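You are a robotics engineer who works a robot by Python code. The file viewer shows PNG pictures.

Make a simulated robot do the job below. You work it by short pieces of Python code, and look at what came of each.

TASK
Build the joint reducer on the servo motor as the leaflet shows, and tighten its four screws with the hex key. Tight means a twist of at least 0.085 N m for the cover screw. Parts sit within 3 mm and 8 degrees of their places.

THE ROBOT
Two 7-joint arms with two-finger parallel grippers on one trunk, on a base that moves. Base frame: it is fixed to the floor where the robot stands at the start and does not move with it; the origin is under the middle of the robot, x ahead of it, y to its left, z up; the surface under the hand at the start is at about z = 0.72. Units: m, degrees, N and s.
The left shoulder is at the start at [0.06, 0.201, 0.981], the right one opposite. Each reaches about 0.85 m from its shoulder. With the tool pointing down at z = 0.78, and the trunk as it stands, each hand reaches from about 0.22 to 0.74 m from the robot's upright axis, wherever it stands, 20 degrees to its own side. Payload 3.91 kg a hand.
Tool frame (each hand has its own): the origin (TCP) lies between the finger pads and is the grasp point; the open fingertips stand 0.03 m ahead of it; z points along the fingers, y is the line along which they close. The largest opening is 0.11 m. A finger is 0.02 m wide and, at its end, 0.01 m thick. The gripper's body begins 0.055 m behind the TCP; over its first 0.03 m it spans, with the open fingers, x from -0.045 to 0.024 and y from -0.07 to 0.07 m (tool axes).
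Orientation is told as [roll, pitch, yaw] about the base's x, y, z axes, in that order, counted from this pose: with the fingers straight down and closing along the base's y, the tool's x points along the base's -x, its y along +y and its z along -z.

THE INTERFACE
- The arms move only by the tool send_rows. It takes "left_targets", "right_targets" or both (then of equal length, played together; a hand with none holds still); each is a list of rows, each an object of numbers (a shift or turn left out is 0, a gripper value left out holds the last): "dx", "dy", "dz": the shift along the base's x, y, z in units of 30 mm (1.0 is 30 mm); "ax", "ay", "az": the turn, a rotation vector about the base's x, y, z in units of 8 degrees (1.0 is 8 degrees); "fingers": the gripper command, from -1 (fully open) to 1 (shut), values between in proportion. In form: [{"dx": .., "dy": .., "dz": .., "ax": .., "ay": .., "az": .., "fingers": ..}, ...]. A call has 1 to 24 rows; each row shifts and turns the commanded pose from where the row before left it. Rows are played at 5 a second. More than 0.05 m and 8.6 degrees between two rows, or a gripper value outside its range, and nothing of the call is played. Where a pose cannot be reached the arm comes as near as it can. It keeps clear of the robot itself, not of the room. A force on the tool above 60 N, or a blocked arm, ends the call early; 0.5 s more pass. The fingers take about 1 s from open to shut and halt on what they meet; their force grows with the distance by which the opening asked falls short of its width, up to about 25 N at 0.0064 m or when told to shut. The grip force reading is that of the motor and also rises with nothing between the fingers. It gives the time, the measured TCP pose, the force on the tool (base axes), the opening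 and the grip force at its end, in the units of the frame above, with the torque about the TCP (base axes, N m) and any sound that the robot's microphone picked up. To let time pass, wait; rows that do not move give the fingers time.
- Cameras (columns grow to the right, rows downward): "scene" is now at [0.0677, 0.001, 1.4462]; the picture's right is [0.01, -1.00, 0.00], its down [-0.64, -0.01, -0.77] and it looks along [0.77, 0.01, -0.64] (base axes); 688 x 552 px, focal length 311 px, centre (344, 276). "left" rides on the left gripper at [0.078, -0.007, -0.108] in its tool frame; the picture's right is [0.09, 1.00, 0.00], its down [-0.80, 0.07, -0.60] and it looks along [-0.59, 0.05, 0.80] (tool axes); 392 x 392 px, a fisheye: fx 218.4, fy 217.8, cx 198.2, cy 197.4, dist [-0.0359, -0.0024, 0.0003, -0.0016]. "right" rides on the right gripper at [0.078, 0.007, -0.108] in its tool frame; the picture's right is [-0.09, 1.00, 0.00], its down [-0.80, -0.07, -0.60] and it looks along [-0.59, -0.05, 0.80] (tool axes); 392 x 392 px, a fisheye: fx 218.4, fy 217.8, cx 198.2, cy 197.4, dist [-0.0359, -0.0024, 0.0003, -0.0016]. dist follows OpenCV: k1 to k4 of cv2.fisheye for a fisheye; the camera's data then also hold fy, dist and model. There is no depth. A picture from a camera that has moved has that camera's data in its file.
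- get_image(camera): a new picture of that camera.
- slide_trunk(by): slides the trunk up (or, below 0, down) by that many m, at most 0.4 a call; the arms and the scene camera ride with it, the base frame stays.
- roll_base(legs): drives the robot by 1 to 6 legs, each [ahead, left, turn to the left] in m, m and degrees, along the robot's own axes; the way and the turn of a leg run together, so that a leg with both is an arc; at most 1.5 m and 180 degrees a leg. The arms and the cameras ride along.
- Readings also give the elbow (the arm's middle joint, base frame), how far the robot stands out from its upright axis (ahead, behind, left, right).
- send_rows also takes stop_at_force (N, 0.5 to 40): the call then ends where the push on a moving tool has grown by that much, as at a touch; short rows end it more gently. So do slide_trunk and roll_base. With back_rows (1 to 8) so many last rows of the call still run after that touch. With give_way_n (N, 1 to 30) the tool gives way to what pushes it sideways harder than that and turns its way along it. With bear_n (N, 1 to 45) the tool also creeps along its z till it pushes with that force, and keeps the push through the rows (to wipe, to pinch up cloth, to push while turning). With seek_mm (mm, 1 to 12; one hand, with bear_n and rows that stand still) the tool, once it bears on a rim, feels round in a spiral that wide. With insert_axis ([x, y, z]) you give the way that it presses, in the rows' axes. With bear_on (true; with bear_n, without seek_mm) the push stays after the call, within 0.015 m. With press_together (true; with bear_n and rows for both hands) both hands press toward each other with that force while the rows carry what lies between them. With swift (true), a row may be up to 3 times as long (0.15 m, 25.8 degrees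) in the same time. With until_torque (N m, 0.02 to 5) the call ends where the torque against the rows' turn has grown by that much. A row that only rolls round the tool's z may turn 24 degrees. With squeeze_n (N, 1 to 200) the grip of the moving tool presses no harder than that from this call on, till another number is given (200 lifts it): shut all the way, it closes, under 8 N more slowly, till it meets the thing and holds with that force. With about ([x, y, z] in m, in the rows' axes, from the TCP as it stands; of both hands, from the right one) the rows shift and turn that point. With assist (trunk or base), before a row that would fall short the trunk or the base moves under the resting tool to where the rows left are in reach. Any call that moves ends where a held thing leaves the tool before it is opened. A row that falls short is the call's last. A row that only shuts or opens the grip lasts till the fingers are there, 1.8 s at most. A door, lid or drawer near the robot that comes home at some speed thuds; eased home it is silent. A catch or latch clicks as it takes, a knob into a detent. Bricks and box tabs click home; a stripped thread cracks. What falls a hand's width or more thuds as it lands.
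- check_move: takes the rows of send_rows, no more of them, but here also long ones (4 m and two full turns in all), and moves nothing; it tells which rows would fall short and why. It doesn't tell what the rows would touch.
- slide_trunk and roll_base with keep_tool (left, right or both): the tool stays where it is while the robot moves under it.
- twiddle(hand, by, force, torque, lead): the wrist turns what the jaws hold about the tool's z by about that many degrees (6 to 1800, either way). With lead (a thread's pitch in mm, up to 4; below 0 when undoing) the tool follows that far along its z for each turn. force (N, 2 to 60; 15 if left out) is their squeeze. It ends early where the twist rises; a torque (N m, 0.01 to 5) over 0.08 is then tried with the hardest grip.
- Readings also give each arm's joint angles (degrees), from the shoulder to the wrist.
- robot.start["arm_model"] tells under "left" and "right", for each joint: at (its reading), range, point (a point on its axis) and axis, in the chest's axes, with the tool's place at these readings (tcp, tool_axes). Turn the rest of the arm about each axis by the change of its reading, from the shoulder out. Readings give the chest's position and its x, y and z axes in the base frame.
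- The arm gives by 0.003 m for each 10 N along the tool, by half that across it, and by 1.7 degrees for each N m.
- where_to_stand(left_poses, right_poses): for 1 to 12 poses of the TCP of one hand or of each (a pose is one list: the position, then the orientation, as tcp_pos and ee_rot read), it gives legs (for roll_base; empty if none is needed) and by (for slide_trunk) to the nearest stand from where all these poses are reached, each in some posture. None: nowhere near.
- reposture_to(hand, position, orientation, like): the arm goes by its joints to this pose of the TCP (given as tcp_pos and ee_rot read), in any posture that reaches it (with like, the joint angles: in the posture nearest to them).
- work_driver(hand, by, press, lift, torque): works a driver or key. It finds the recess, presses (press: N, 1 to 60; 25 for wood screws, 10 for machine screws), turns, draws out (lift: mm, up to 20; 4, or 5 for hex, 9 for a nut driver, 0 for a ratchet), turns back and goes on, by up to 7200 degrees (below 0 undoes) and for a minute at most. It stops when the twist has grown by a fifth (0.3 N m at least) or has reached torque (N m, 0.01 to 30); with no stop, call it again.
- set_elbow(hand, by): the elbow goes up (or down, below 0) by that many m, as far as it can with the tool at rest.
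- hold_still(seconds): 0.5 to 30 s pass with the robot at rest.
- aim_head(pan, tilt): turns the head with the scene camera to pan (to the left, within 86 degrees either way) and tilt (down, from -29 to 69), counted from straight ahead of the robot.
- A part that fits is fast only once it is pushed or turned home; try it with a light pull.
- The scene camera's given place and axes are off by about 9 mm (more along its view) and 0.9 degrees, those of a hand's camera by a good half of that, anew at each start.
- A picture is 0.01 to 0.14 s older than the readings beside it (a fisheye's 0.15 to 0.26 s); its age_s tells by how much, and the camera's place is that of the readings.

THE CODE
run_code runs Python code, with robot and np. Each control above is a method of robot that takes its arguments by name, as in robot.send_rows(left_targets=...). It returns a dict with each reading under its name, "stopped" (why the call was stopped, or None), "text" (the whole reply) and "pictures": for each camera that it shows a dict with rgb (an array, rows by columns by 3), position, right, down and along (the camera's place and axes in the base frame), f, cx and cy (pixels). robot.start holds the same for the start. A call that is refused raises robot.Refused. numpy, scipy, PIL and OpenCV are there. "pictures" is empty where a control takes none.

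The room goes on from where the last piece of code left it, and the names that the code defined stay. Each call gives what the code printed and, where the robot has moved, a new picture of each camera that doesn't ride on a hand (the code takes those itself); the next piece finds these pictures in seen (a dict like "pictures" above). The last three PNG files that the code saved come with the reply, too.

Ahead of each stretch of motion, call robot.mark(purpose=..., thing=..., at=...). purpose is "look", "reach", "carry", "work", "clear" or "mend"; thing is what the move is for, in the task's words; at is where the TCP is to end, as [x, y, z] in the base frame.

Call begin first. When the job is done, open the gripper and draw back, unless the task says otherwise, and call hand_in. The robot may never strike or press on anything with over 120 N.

Request:
begin()

```text
The code runs in /workdir/runs/start0.
clock: 0.0
left_tcp_pos: [0.4981, 0.2405, 1.0381]
left_ee_rot: [0.0, 0.1, 0.0]
left_wrist_force: [0.2, 0.1, -0.1]
left_wrist_torque: [-0.03, 0.0, -0.01]
left_opening: 0.11
left_grasp_force: 0.2
left_joint angles: [-8.4, 23.1, -1.9, 76.2, -19.3, 83.4, 9.3]
left_elbow: [0.1912, 0.2923, 1.278]
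right_tcp_pos: [0.4047, -0.1832, 1.0547]
right_ee_rot: [0.1, 0.1, 0.1]
right_wrist_force: [-0.5, 0.2, -0.1]
right_wrist_torque: [0.03, 0.0, 0.02]
right_opening: 0.1099
right_grasp_force: 0.0
right_joint angles: [-12.8, 10.1, 6.1, 94.1, -20.2, 83.0, 22.6]
right_elbow: [0.1157, -0.3031, 1.3]
trunk travel left (down, up): [-0.425, 0.165]
robot x, y, heading: [0.0031, -0.0007, 0.0]
stands out: [0.544, 0.287, 0.355, 0.375]
chest position: [0.0007, -0.0003, 0.9805]
chest axes: [[1.0, 0.0, -0.0017], [0.0, 1.0, -0.0001], [0.0017, 0.0001, 1.0]]
head pan, tilt: [0.6, 39.5]
at 0 s; pictures: scene
```

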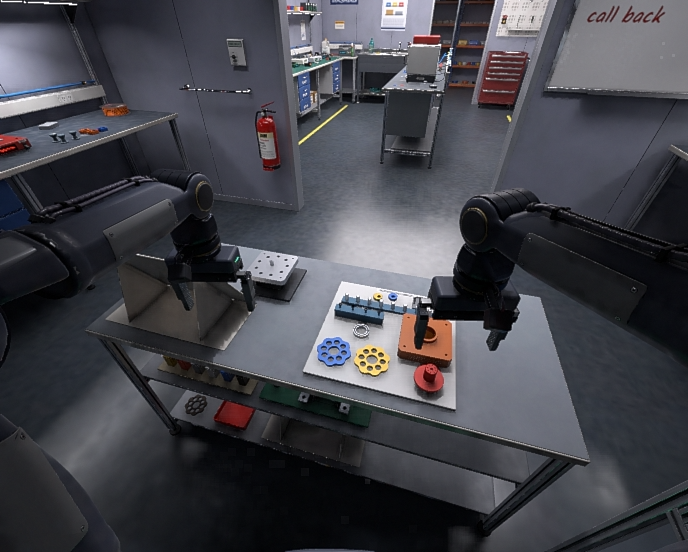

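```python
from PIL import Image
import cv2, json
print(robot.start.keys())
def save(p,name,scale=1,box=None):
    im=Image.fromarray(np.asarray(p['rgb']).astype(np.uint8))
    if box: im=im.crop(box)
    if scale!=1: im=im.resize((int(im.width*scale),int(im.height*scale)),Image.LANCZOS)
    im.save(name)
S=robot.get_image(camera='scene'); 
print(S.keys(), S['text'])
L=robot.get_image(camera='left'); R=robot.get_image(camera='right')
print({k:v for k,v in L['pictures']['left'].items() if k!='rgb'})
save(S['pictures']['scene'],'s.png',3,(80,220,520,440))
save(L['pictures']['left'],'l.png',2.5)
save(R['pictures']['right'],'r.png',2.5)
print(robot.start['arm_model'])
```

```text
dict_keys(['stopped', 'text', 'clock', 'left_tcp_pos', 'left_ee_rot', 'left_wrist_force', 'left_wrist_torque', 'left_opening', 'left_grasp_force', 'left_joint angles', 'left_elbow', 'right_tcp_pos', 'right_ee_rot', 'right_wrist_force', 'right_wrist_torque', 'right_opening', 'right_grasp_force', 'right_joint angles', 'right_elbow', 'trunk travel left (down, up)', 'robot x, y, heading', 'stands out', 'chest position', 'chest axes', 'head pan, tilt', 'pictures', 'arm_model'])
dict_keys(['stopped', 'text', 'taken', 'pictures']) taken
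{'position': array([0.4207, 0.234 , 1.1475]), 'right': array([-8.780e-02,  9.961e-01,  2.000e-04]), 'down': array([0.8017, 0.0705, 0.5937]), 'along': array([ 0.5914,  0.0523, -0.8047]), 'f': 218.4, 'cx': 198.2, 'cy': 197.4, 'fy': 217.8, 'dist': array([-0.0359, -0.0024,  0.0003, -0.0016]), 'model': 'fisheye', 'age_s': 0.228}
{'left': {'at': [-8.37, 23.08, -1.94, 76.23, -19.29, 83.44, 9.25], 'range': [[-129.0, 129.0], [-84.0, 118.0], [-147.0, 147.0], [2.0, 152.0], [-164.0, 164.0], [-115.0, 115.0], [-172.0, 172.0]], 'point': [[0.0586, 0.1462, -0.1509], [0.0583, 0.2013, 0.0003], [0.0975, 0.2279, 0.09], [0.1889, 0.2898, 0.2993], [0.2868, 0.2739, 0.2881], [0.4949, 0.24, 0.2643], [0.4951, 0.24, 0.1943]], 'axis': [[-0.0016, 0.3428, 0.9394], [0.1461, 0.9294, -0.3389], [-0.3863, -0.2618, -0.8844], [0.1152, 0.9377, -0.3279], [-0.9808, 0.1597, 0.112], [0.1607, 0.987, 0.0004], [-0.0024, -0.0001, 1.0]], 'slides': [False, False, False, False, False, False, False], 'tcp': [0.4954, 0.24, 0.0593], 'tool_axes': [[-1.0, -0.0001, -0.0024], [-0.0001, 1.0, 0.0001], [0.0024, 0.0001, -1.0]]}, 'right': {'at': [-12.8, 10.13, 6.13, 94.1, -20.17, 83.0, 22.63], 'range': [[-129.0, 129.0], [-84.0, 118.0], [-147.0, 147.0], [2.0, 152.0], [-164.0, 164.0], [-115.0, 115.0], [-172.0, 172.0]], 'point': [[0.0586, -0.1463, -0.1509], [0.0583, -0.2015, 0.0003], [0.0756, -0.232, 0.0955], [0.1158, -0.3032, 0.3175], [0.2072, -0.2651, 0.3055], [0.4017, -0.184, 0.2802], [0.4018, -0.184, 0.2102]], 'axis': [[0.0016, 0.343, -0.9394], [-0.2222, 0.916, 0.3341], [0.1699, -0.301, 0.9384], [-0.3234, 0.8825, 0.3416], [0.9164, 0.3821, -0.1196], [-0.3849, 0.923, -0.0007], [0.0024, 0.0002, -1.0]], 'slides': [False, False, False, False, False, False, False], 'tcp': [0.4022, -0.184, 0.0752], 'tool_axes': [[-1.0, -0.0001, -0.0024],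 [-0.0001, 1.0, 0.0002], [0.0024, 0.0002, -1.0]]}}
at 0 s; pictures: s.png, l.png, r.png
```

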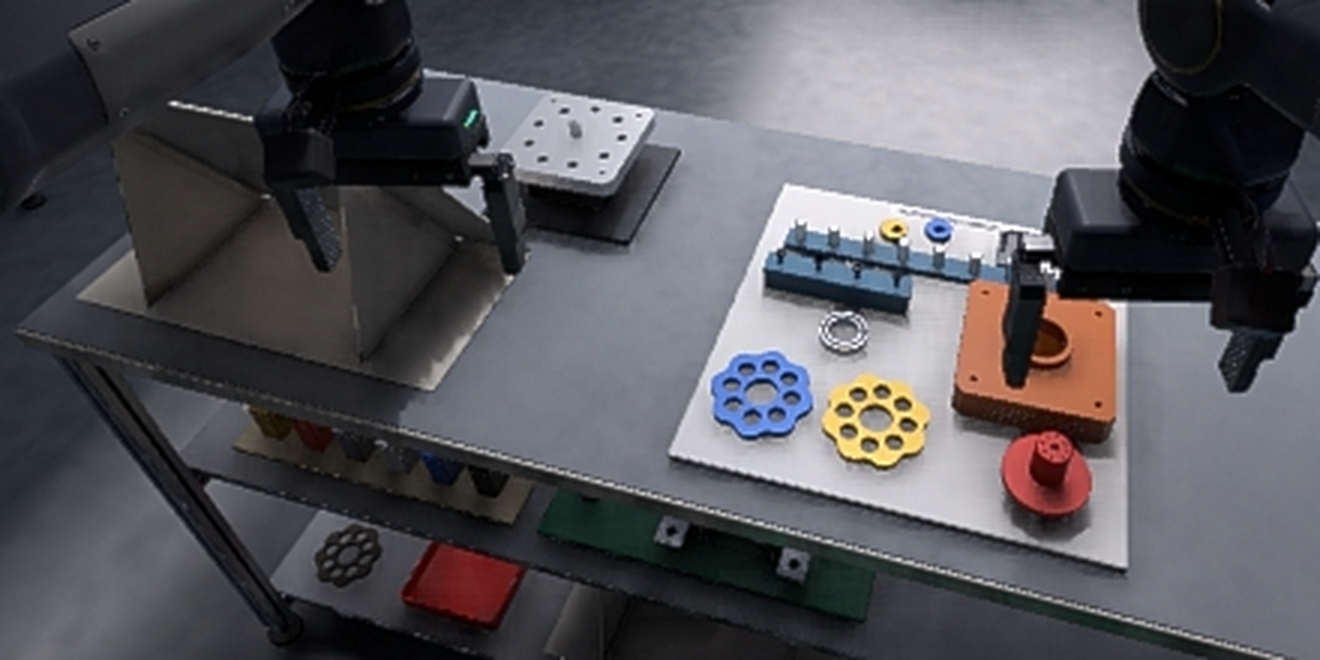

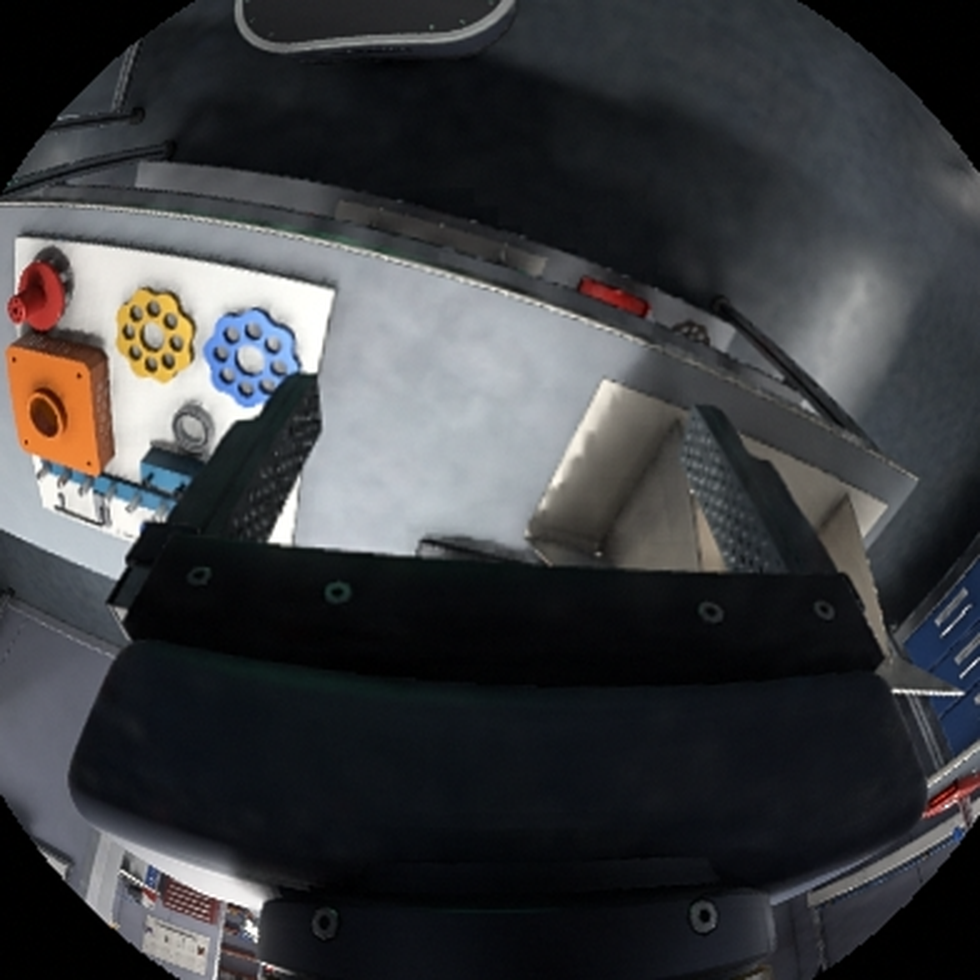

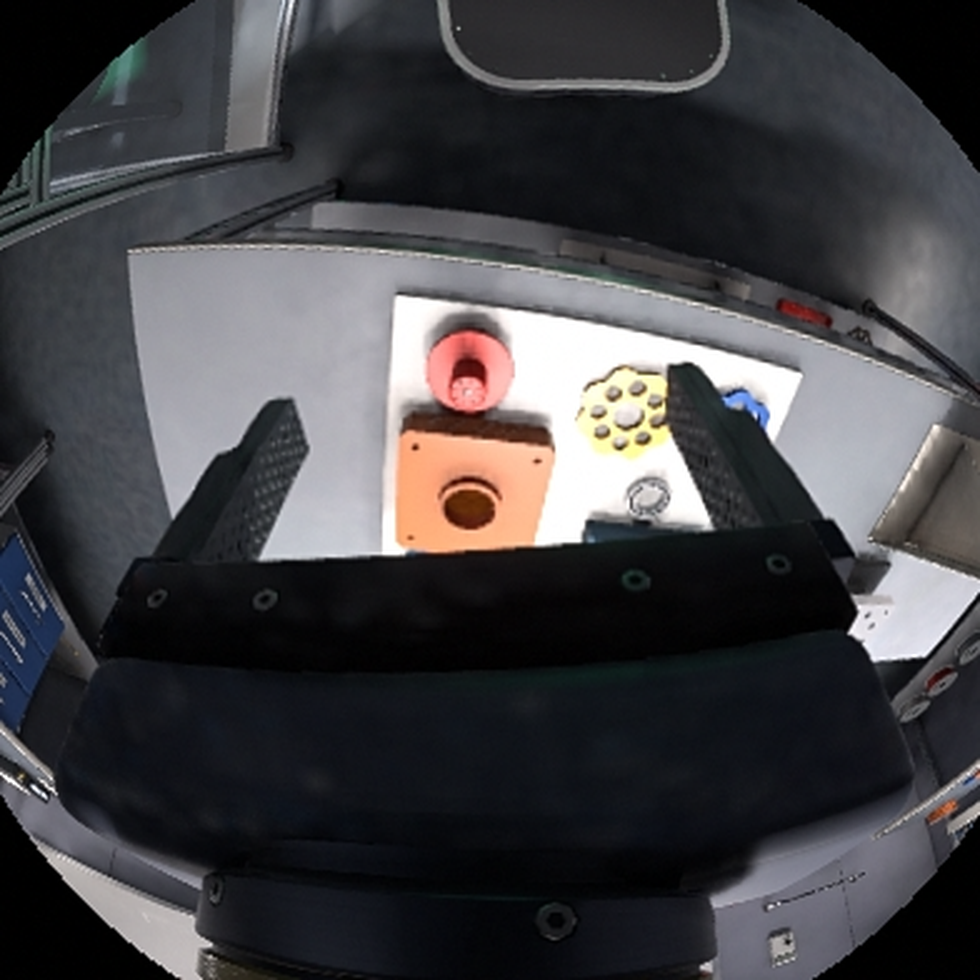

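```python
def ray(p,u,v):
    if p.get('model')=='fisheye':
        K=np.array([[p['f'],0,p['cx']],[0,p['fy'],p['cy']],[0,0,1.]])
        x=(u-p['cx'])/p['f']; y=(v-p['cy'])/p['fy']; td=np.hypot(x,y); th=td; k=p['dist']
        for _ in range(20):
            f=th*(1+k[0]*th**2+k[1]*th**4+k[2]*th**6+k[3]*th**8)-td
            df=1+3*k[0]*th**2+5*k[1]*th**4+7*k[2]*th**6+9*k[3]*th**8
            th-=f/df
        s=np.sin(th)/td if td>1e-9 else 1
        d=np.array([x*s,y*s,np.cos(th)])
    else:
        d=np.array([(u-p['cx'])/p['f'],(v-p['cy'])/p['f'],1.]); d/=np.linalg.norm(d)
    return d[0]*np.array(p['right'])+d[1]*np.array(p['down'])+d[2]*np.array(p['along'])
def onz(p,u,v,z):
    d=ray(p,u,v); o=np.array(p['position']); return o+d*(z-o[2])/d[2]
def proj(p,X):
    X=np.atleast_2d(X)-np.array(p['position'])
    x=X@np.array(p['right']); y=X@np.array(p['down']); z=X@np.array(p['along'])
    if p.get('model')=='fisheye':
        r=np.hypot(x,y); th=np.arctan2(r,z); k=p['dist']
        td=th*(1+k[0]*th**2+k[1]*th**4+k[2]*th**6+k[3]*th**8)
        s=td/np.maximum(r,1e-12)
        return np.stack([p['cx']+p['f']*x*s,p['cy']+p['fy']*y*s],-1)
    return np.stack([p['cx']+p['f']*x/z,p['cy']+p['f']*y/z],-1)
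s0=S['pictures']['scene']; l0=L['pictures']['left']; r0=R['pictures']['right']
print({k:v for k,v in s0.items() if k!='rgb'})
for n,(u,v) in dict(tabFL=(86,330),tabFR=(589,461),tabBR=(541,297),servo=(272,268),trayNL=(304,372),trayNR=(455,409),trayFL=(342,282),standNL=(106,318),standNR=(224,349),standFR=(256,310),blue=(334,351),yellow=(372,360),bearing=(361,330)).items():
    print(n,onz(s0,u,v,0.72).round(3))
save(s0,'s.png',6,(95,235,315,360))
save(s0,'s2.png',7,(295,270,475,415))
```

```text
{'position': array([6.7700e-02, 1.0000e-03, 1.4462e+00]), 'right': array([ 0.01, -1.  ,  0.  ]), 'down': array([-0.6371, -0.0064, -0.7707]), 'along': array([ 0.7707,  0.0077, -0.6371]), 'f': 310.6, 'cx': 344.0, 'cy': 276.0, 'age_s': 0.103}
tabFL [0.681 0.789 0.72 ]
tabFR [ 0.332 -0.519  0.72 ]
tabBR [ 0.841 -0.66   0.72 ]
servo [0.991 0.283 0.72 ]
trayNL [0.543 0.113 0.72 ]
trayNR [ 0.444 -0.264  0.72 ]
trayFL [0.912 0.017 0.72 ]
standNL [0.731 0.758 0.72 ]
standNR [0.615 0.349 0.72 ]
standFR [0.77  0.293 0.72 ]
blue [0.612 0.035 0.72 ]
yellow [ 0.582 -0.071  0.72 ]
bearing [ 0.69  -0.044  0.72 ]
at 0 s; pictures: s.png, s2.png
```

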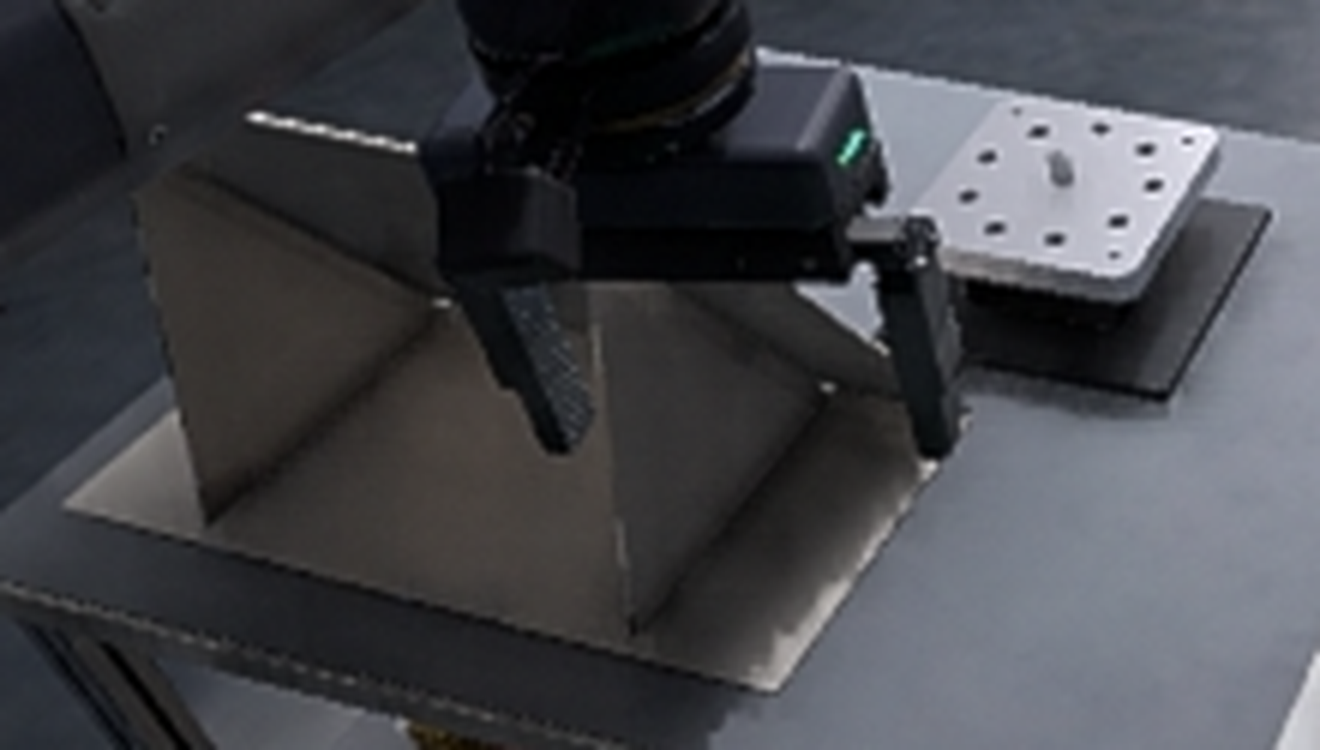

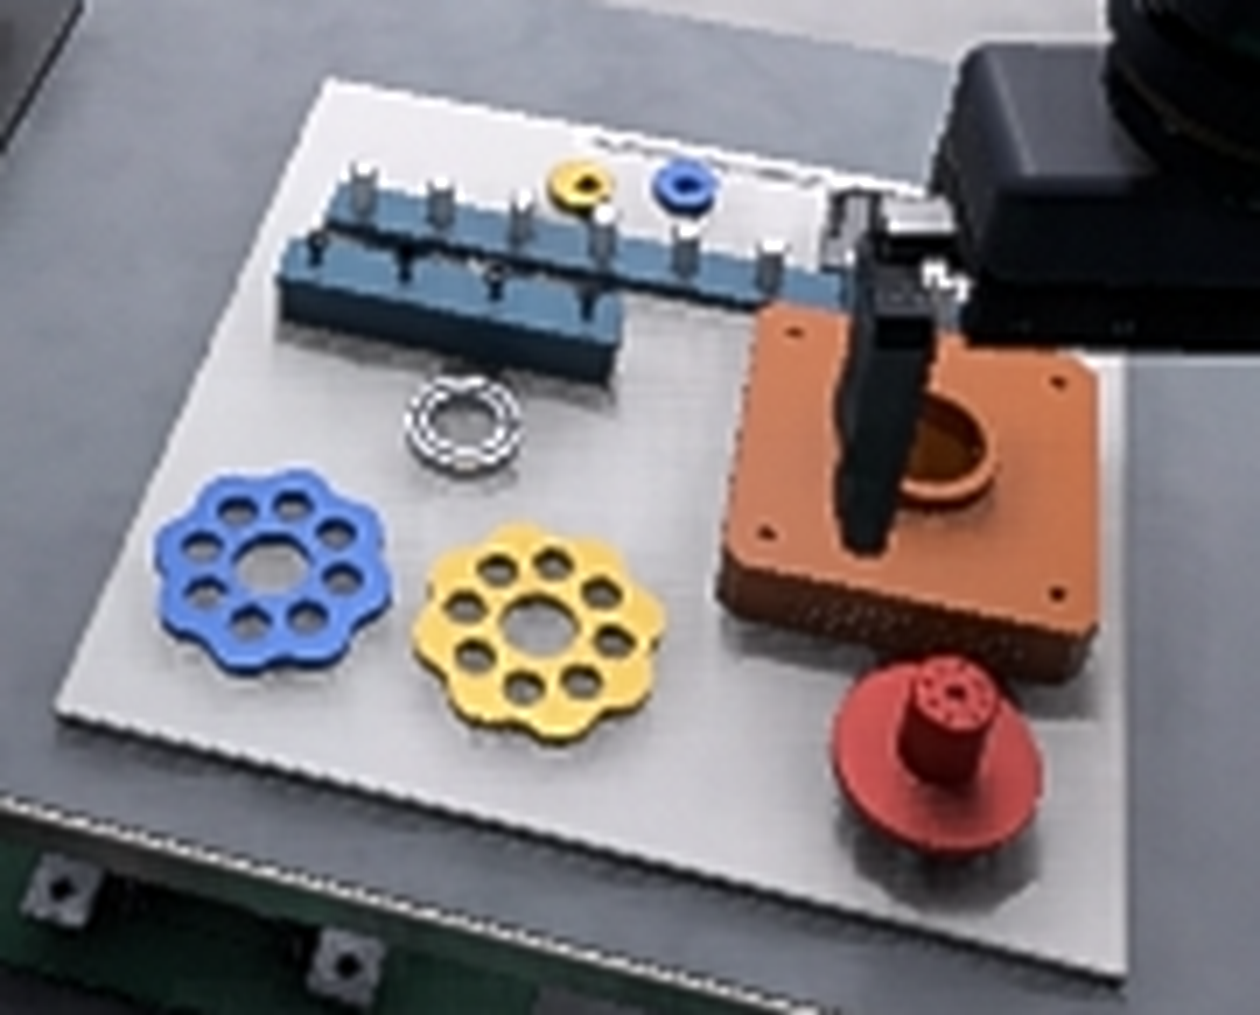

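```python
for n,(u,v) in dict(wallcornerL=(300,209),wallL2=(200,188),wallcornerR=(487,192),legNR=(484,533),legNL=(174,433),benchL_leg=(92,290),wallR2=(620,215),bRight=(688,500),b2=(610,550)).items():
    print(n,onz(s0,u,v,0).round(3))
for n,(u,v) in dict(benchL_corner=(177,114),benchLnear=(0,170),benchR=(672,146),benchR2=(688,155),tabBL=(225,243),tabL=(120,300)).items():
    print(n,onz(s0,u,v,0.72).round(3),onz(s0,u,v,0.9).round(3))
for n,(u,v) in dict(base1=(440,20),base2=(470,85),base3=(710,88),leg=(285,152),tleg=(338,188),tleg2=(868,305),leg3=(50,437),f=(270,145),g=(290,0)).items():
    print('R',n,onz(r0,u/2.5,v/2.5,0.0).round(3),onz(r0,u/2.5,v/2.5,0.25).round(3))
save(s0,'s.png',2)
```

```text
wallcornerL [2.853 0.464 0.   ]
wallL2 [3.337 1.635 0.   ]
wallcornerR [ 3.265 -1.52   0.   ]
legNR [ 0.349 -0.508  0.   ]
legNL [0.692 0.778 0.   ]
benchL_leg [1.647 1.763 0.   ]
wallR2 [ 2.761 -2.618  0.   ]
bRight [ 0.458 -1.338  0.   ]
b2 [ 0.306 -0.937  0.   ]
benchL_corner [3.458 1.696 0.72 ] [2.617 1.276 0.9  ]
benchLnear [1.964 2.17  0.72 ] [1.494 1.633 0.9  ]
benchR [ 2.487 -2.413  0.72 ] [ 1.887 -1.815  0.9  ]
benchR2 [ 2.288 -2.365  0.72 ] [ 1.738 -1.778  0.9  ]
tabBL [1.159 0.513 0.72 ] [0.889 0.386 0.9  ]
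tabL [0.812 0.76  0.72 ] [0.628 0.572 0.9  ]
R base1 [ 0.004 -0.262  0.   ] [ 0.073 -0.244  0.25 ]
R base2 [ 0.17  -0.216  0.   ] [ 0.204 -0.208  0.25 ]
R base3 [0.168 0.286 0.   ] [0.202 0.187 0.25 ]
R leg [ 0.246 -0.62   0.   ] [ 0.264 -0.525  0.25 ]
R tleg [ 0.358 -0.514  0.   ] [ 0.351 -0.442  0.25 ]
R tleg2 [0.661 0.758 0.   ] [0.59  0.557 0.25 ]
R leg3 [ 0.827 -1.696  0.   ] [ 0.72 -1.37  0.25]
R f [ 0.22  -0.652  0.   ] [ 0.243 -0.55   0.25 ]
R g [-0.136 -0.571  0.   ] [-0.037 -0.486  0.25 ]
at 0 s; pictures: s.png
```

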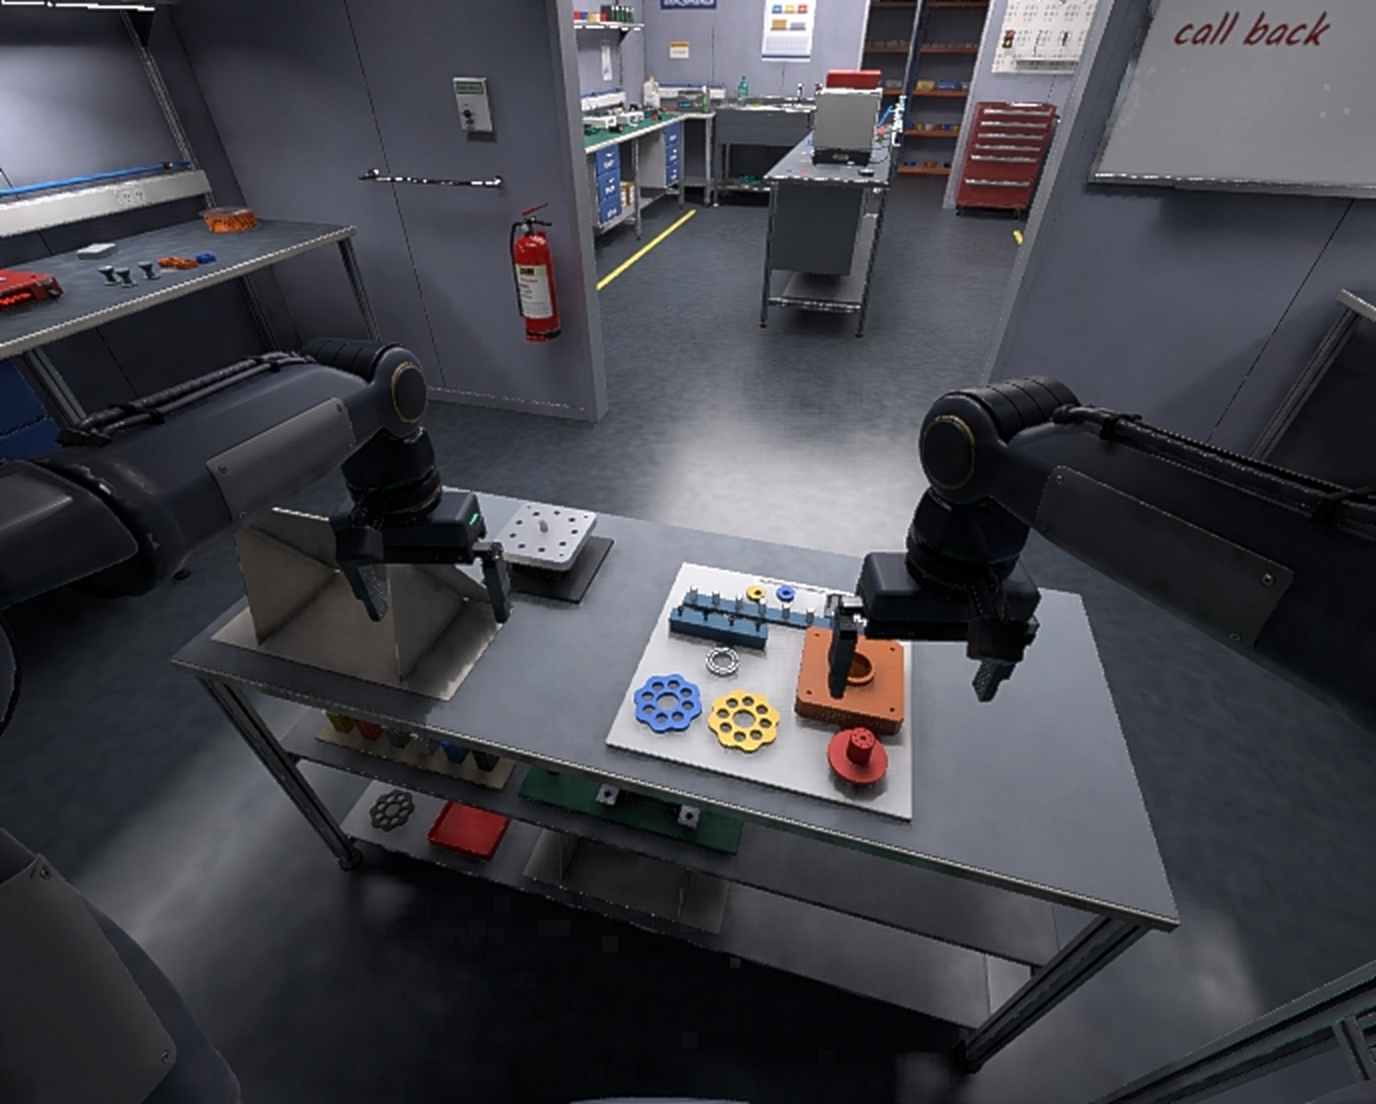

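```python
robot.mark(purpose='look',thing='the way round the bench to the leaflet',at=list(robot.start['left_tcp_pos']))
r=robot.aim_head(pan=70,tilt=42)
print(r['text'])
s1=robot.get_image(camera='scene')['pictures']['scene']
save(s1,'s.png',2)
```

```text
clock: 1.8
left_tcp_pos: [0.4982, 0.2406, 1.0383]
left_ee_rot: [0.0, 0.1, 0.0]
left_wrist_force: [0.6, -0.6, -0.3]
left_wrist_torque: [0.0, 0.0, -0.01]
left_opening: 0.11
left_grasp_force: 0.2
left_joint angles: [-8.4, 23.1, -1.9, 76.1, -19.3, 83.6, 9.2]
left_elbow: [0.1912, 0.2923, 1.278]
right_tcp_pos: [0.4049, -0.1833, 1.0546]
right_ee_rot: [0.1, 0.1, 0.1]
right_wrist_force: [-1.2, 0.7, 1.3]
right_wrist_torque: [-0.01, 0.0, -0.01]
right_opening: 0.1099
right_grasp_force: 0.1
right_joint angles: [-12.8, 10.2, 6.1, 94.0, -20.2, 83.0, 22.6]
right_elbow: [0.1157, -0.3031, 1.3]
trunk travel left (down, up): [-0.425, 0.165]
robot x, y, heading: [0.0031, -0.0007, 0.0]
stands out: [0.544, 0.287, 0.355, 0.375]
chest position: [0.0007, -0.0003, 0.9805]
chest axes: [[1.0, 0.0, -0.0017], [0.0, 1.0, -0.0001], [0.0017, 0.0001, 1.0]]
head pan, tilt: [69.9, 42.0]
at 2 s; pictures: scene, s.png
```

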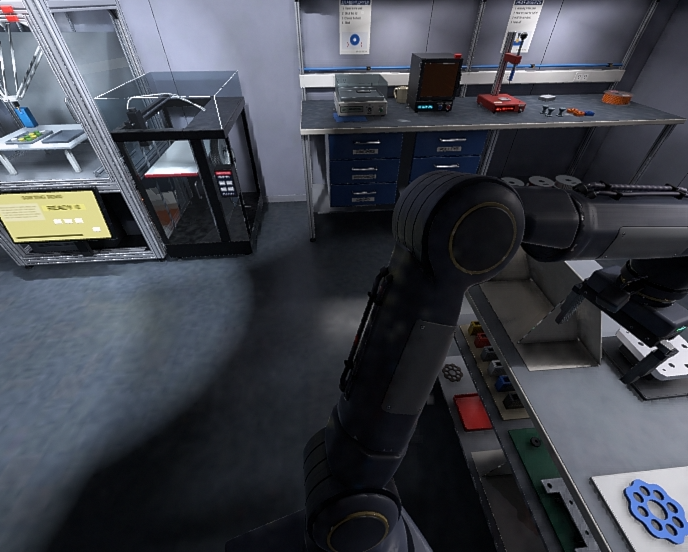

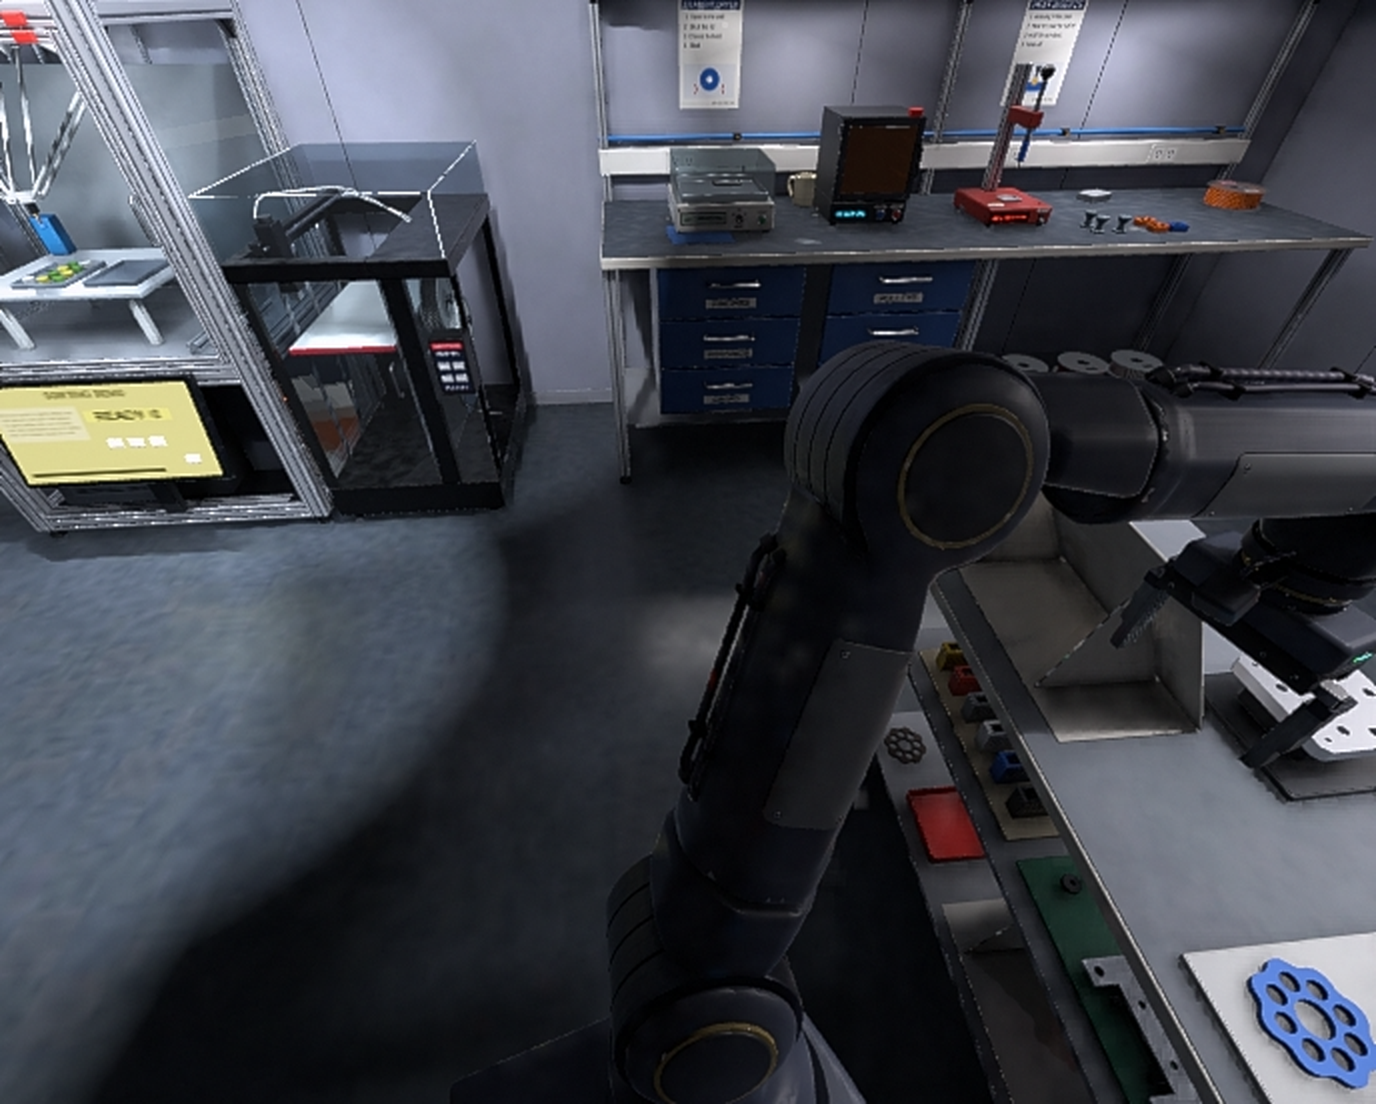

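```python
for n,(u,v) in dict(benchleg=(626,483),printerR=(503,507),printerL=(333,517),cageL=(50,535),wall=(570,404),drawer=(720,430)).items():
    print(n,onz(s1,u/2,v/2,0).round(3))
for n,(u,v) in dict(benchFL=(601,260),benchFR=(1372,238)).items():
    print(n,[onz(s1,u/2,v/2,z).round(3) for z in (0.8,0.85,0.9,0.95)])
def tri(*obs):
    A=np.zeros((3,3));b=np.zeros(3)
    for p,u,v in obs:
        d=ray(p,u,v);M=np.eye(3)-np.outer(d,d);A+=M;b+=M@np.array(p['position'])
    X=np.linalg.solve(A,b)
    return X,[np.round(proj(p,X)[0]-[u,v],1) for p,u,v in obs]
print(tri((s0,177,114),(s1,686,119)))
print('tray NL',tri((s0,304,372),(l0,333/2.5,287/2.5),(r0,800/2.5,373/2.5)))
print('tray NR',tri((s0,455.5,408.5),(l0,17/2.5,237/2.5),(r0,397/2.5,295/2.5)))
print('table NL',tri((s0,86,330),(l0,917/2.5,480/2.5)))
print('table NR',tri((s0,589,460),(r0,128/2.5,250/2.5)))
print('stand NR',tri((s0,224,349),(l0,605/2.5,380/2.5),(r0,935/2.5,425/2.5)))
print('stand top',[onz(s0,136.5,254.5,z).round(3) for z in (0.9,0.95,1.0)])
```

```text
benchleg [0.46  2.057 0.   ]
printerR [-0.018  2.069  0.   ]
printerL [-0.617  2.225  0.   ]
cageL [-1.564  2.464 -0.   ]
wall [0.386 2.76  0.   ]
drawer [0.96  2.299 0.   ]
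benchFL [array([0.466, 2.174, 0.8  ]), array([0.43 , 2.012, 0.85 ]), array([0.394, 1.849, 0.9  ]), array([0.358, 1.687, 0.95 ])]
benchFR [array([3.05 , 1.471, 0.8  ]), array([2.813, 1.363, 0.85 ]), array([2.576, 1.256, 0.9  ]), array([2.338, 1.148, 0.95 ])]
(array([2.37250401, 1.1583082 , 0.94763876]), [array([-0.5,  0.8]), array([ 1.6, -0.7])])
tray NL (array([0.53836534, 0.11052885, 0.71802891]), [array([0.7, 1.8]), array([-0. ,  0.3]), array([0.9, 1.6])])
tray NR (array([ 0.44508148, -0.26859841,  0.71715641]), [array([1.2, 0.8]), array([-0. , -0.4]), array([1.3, 1.2])])
table NL (array([0.65762639, 0.75857815, 0.74340616]), [array([0.9, 1. ]), array([0.7, 1. ])])
table NR (array([ 0.33837703, -0.52976294,  0.71230209]), [array([ 1.5, -0.7]), array([ 1.1, -0.8])])
stand NR (array([0.60591683, 0.345707  , 0.71892055]), [array([0.3, 3. ]), array([-0.1,  0.4]), array([0.8, 2.3])])
stand top [array([0.824, 0.634, 0.9  ]), array([0.755, 0.576, 0.95 ]), array([0.685, 0.518, 1.   ])]
at 2 s; pictures: none, as the robot has not moved
```

```python
TH=np.radians(-14.9)
Av=np.array([np.cos(TH),np.sin(TH)]);Bv=np.array([-np.sin(TH),np.cos(TH)])
def ab2xy(a,b): return a*Av+b*Bv
def xy2ab(p): return np.array([np.dot(p[:2],Av),np.dot(p[:2],Bv)])
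def brief(r,keys=None):
    for k in ['stopped','clock','robot x, y, heading']:
        print(k,r.get(k),end=' | ')
    print()
    for h in ['left','right']:
        print(h,r[h+'_tcp_pos'],r[h+'_ee_rot'],'F',r[h+'_wrist_force'],'T',r[h+'_wrist_torque'],'open',r[h+'_opening'],'g',r[h+'_grasp_force'])
robot.mark(purpose='reach',thing='the working side of the bench, at the leaflet and the servo motor',at=[*ab2xy(0.85,0.5),1.05])
robot.aim_head(pan=-5,tilt=45)
r=robot.roll_base(legs=[[0.22,0.45,75]])
brief(r); print(xy2ab(r['robot x, y, heading']))
```

```text
stopped None | clock 7.4 | robot x, y, heading [-0.0916, 0.4569, 75.1] | 
left [-0.1915, 1.0013, 1.0382] [0.1, 0.2, 74.9] F [0.0, 0.2, -1.0] T [-0.01, -0.01, 0.04] open 0.11 g 0.1
right [0.1935, 0.8008, 1.0544] [0.0, 0.1, 74.8] F [-0.5, 0.6, 0.2] T [0.01, 0.0, 0.01] open 0.1099 g 0.0
[-0.20600402  0.41798387]
at 7 s; pictures: scene
```

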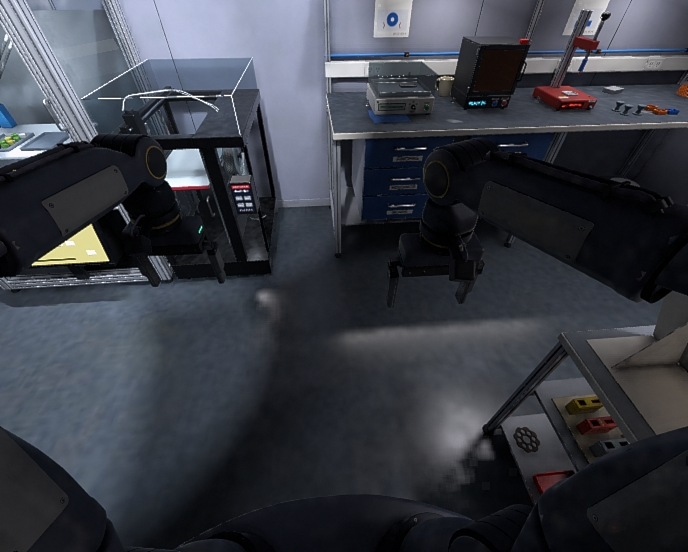

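```python
s2=seen['scene']
X,e=tri((s2,332,134),(s1,300.5,130)); print(X,e,xy2ab(X))
print(xy2ab(onz(s2,338,255,0)),xy2ab(onz(s2,688,124,X[2])),xy2ab(onz(s2,561,335,0.72)),xy2ab(onz(s2,487,432,0)),xy2ab(onz(s2,272,274,0)))
def leg_between(p,q):
    # p,q: x,y,heading(deg)
    t=np.radians(q[2]-p[2]); h=np.radians(p[2])+t/2
    d=np.array(q[:2])-np.array(p[:2]); k=1 if abs(t)<1e-6 else (t/2)/np.sin(t/2)
    return [float(k*(d[0]*np.cos(h)+d[1]*np.sin(h))),float(k*(-d[0]*np.sin(h)+d[1]*np.cos(h))),float(q[2]-p[2])]
def abpose(a,b,h): return [*ab2xy(a,b),h-14.9]
P=[r['robot x, y, heading'],abpose(-0.2,0.8,90),abpose(0.48,1.48,0),abpose(1.0,1.48,0)]
legs=[leg_between(P[i],P[i+1]) for i in range(len(P)-1)]; print(legs)
```

```text
[0.43825878 2.05830044 0.83444299] [array([ 0.5, -0.3]), array([-0.4,  0.3])] [-0.10573374  2.10178302]
[-0.08733722  2.12344948] [1.80527645 2.06085224] [0.44111303 0.91245257] [0.46722767 0.89786463] [-0.53508604  1.97431247]
[[0.3820161332110549, -0.006004022058214417, 0.0], [1.0681415022205294, -6.165738667072104e-17, -90.0], [0.52, 0.0, 0.0]]
at 7 s; pictures: none, as the robot has not moved
```

```python
r=robot.roll_base(legs=legs)
brief(r); print(xy2ab(r['robot x, y, heading']))
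```

```text
stopped None | clock 17.8 | robot x, y, heading [1.3474, 1.1307, -17.2] | 
left [1.8962, 1.2099, 1.0383] [0.0, 0.2, -17.2] F [0.2, 0.7, 0.1] T [0.01, 0.05, -0.02] open 0.11 g 0.0
right [1.6815, 0.8327, 1.0542] [-0.1, 0.1, -17.0] F [-0.3, -0.2, 0.0] T [0.05, -0.01, 0.02] open 0.1099 g 0.0
[1.01135508 1.43914216]
at 18 s; pictures: scene
```

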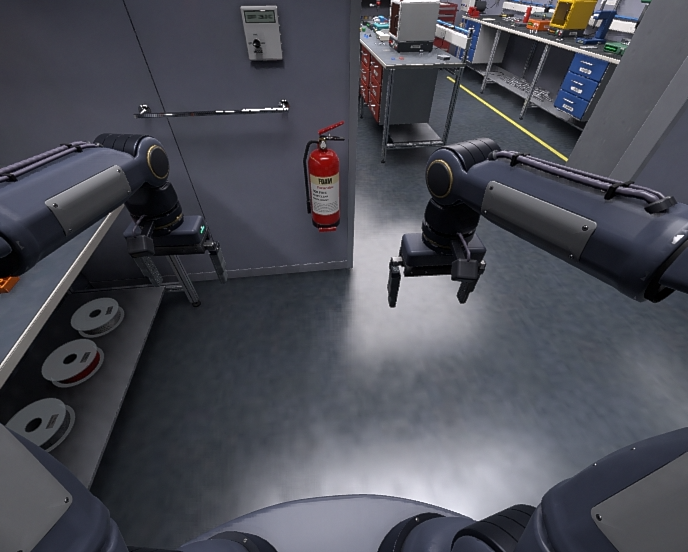

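```python
P=[r['robot x, y, heading'],abpose(1.58,0.88,-90),abpose(1.42,0.36,-180)]
legs=[leg_between(P[i],P[i+1]) for i in range(len(P)-1)]; print(legs)
r=robot.roll_base(legs=legs)
brief(r); print(xy2ab(r['robot x, y, heading']), r['stands out'])
```

```text
[[0.8806580847931722, 0.025103007265560553, -87.7], [0.5340707511102651, 0.282743338823081, -90.0]]
stopped None | clock 26.1 | robot x, y, heading [1.4822, -0.0117, 167.1] | 
left [0.9407, -0.1345, 1.0385] [0.0, 0.2, 167.3] F [0.1, -0.2, -0.1] T [0.0, -0.03, 0.03] open 0.11 g 0.1
right [1.1258, 0.2586, 1.0539] [-0.1, 0.1, 167.3] F [0.1, -0.5, 0.1] T [-0.01, -0.01, 0.03] open 0.1099 g 0.0
[1.43537108 0.36981563] [0.544, 0.287, 0.355, 0.375]
at 26 s; pictures: scene
```

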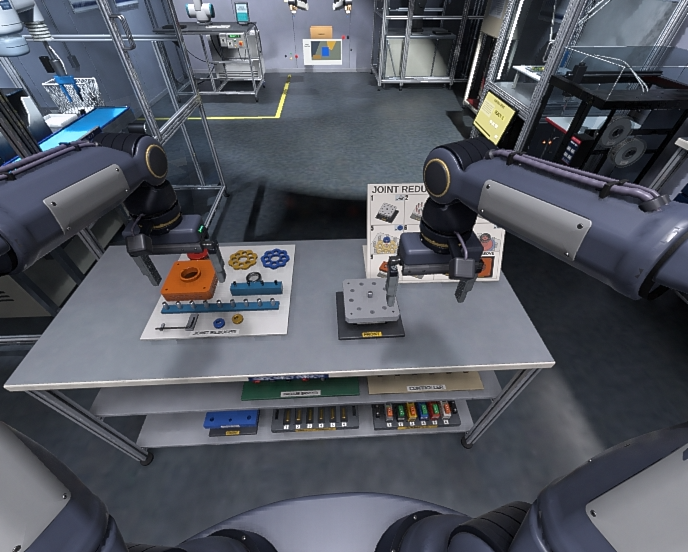

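```python
s3=seen['scene']
def pic(c): return robot.get_image(camera=c)['pictures'][c]
l3=pic('left'); r3=pic('right')
save(s3,'s.png',4,(130,170,520,350)); save(l3,'l.png',2.5); save(r3,'r.png',2.5)
```

```text
at 26 s; pictures: s.png, l.png, r.png
```

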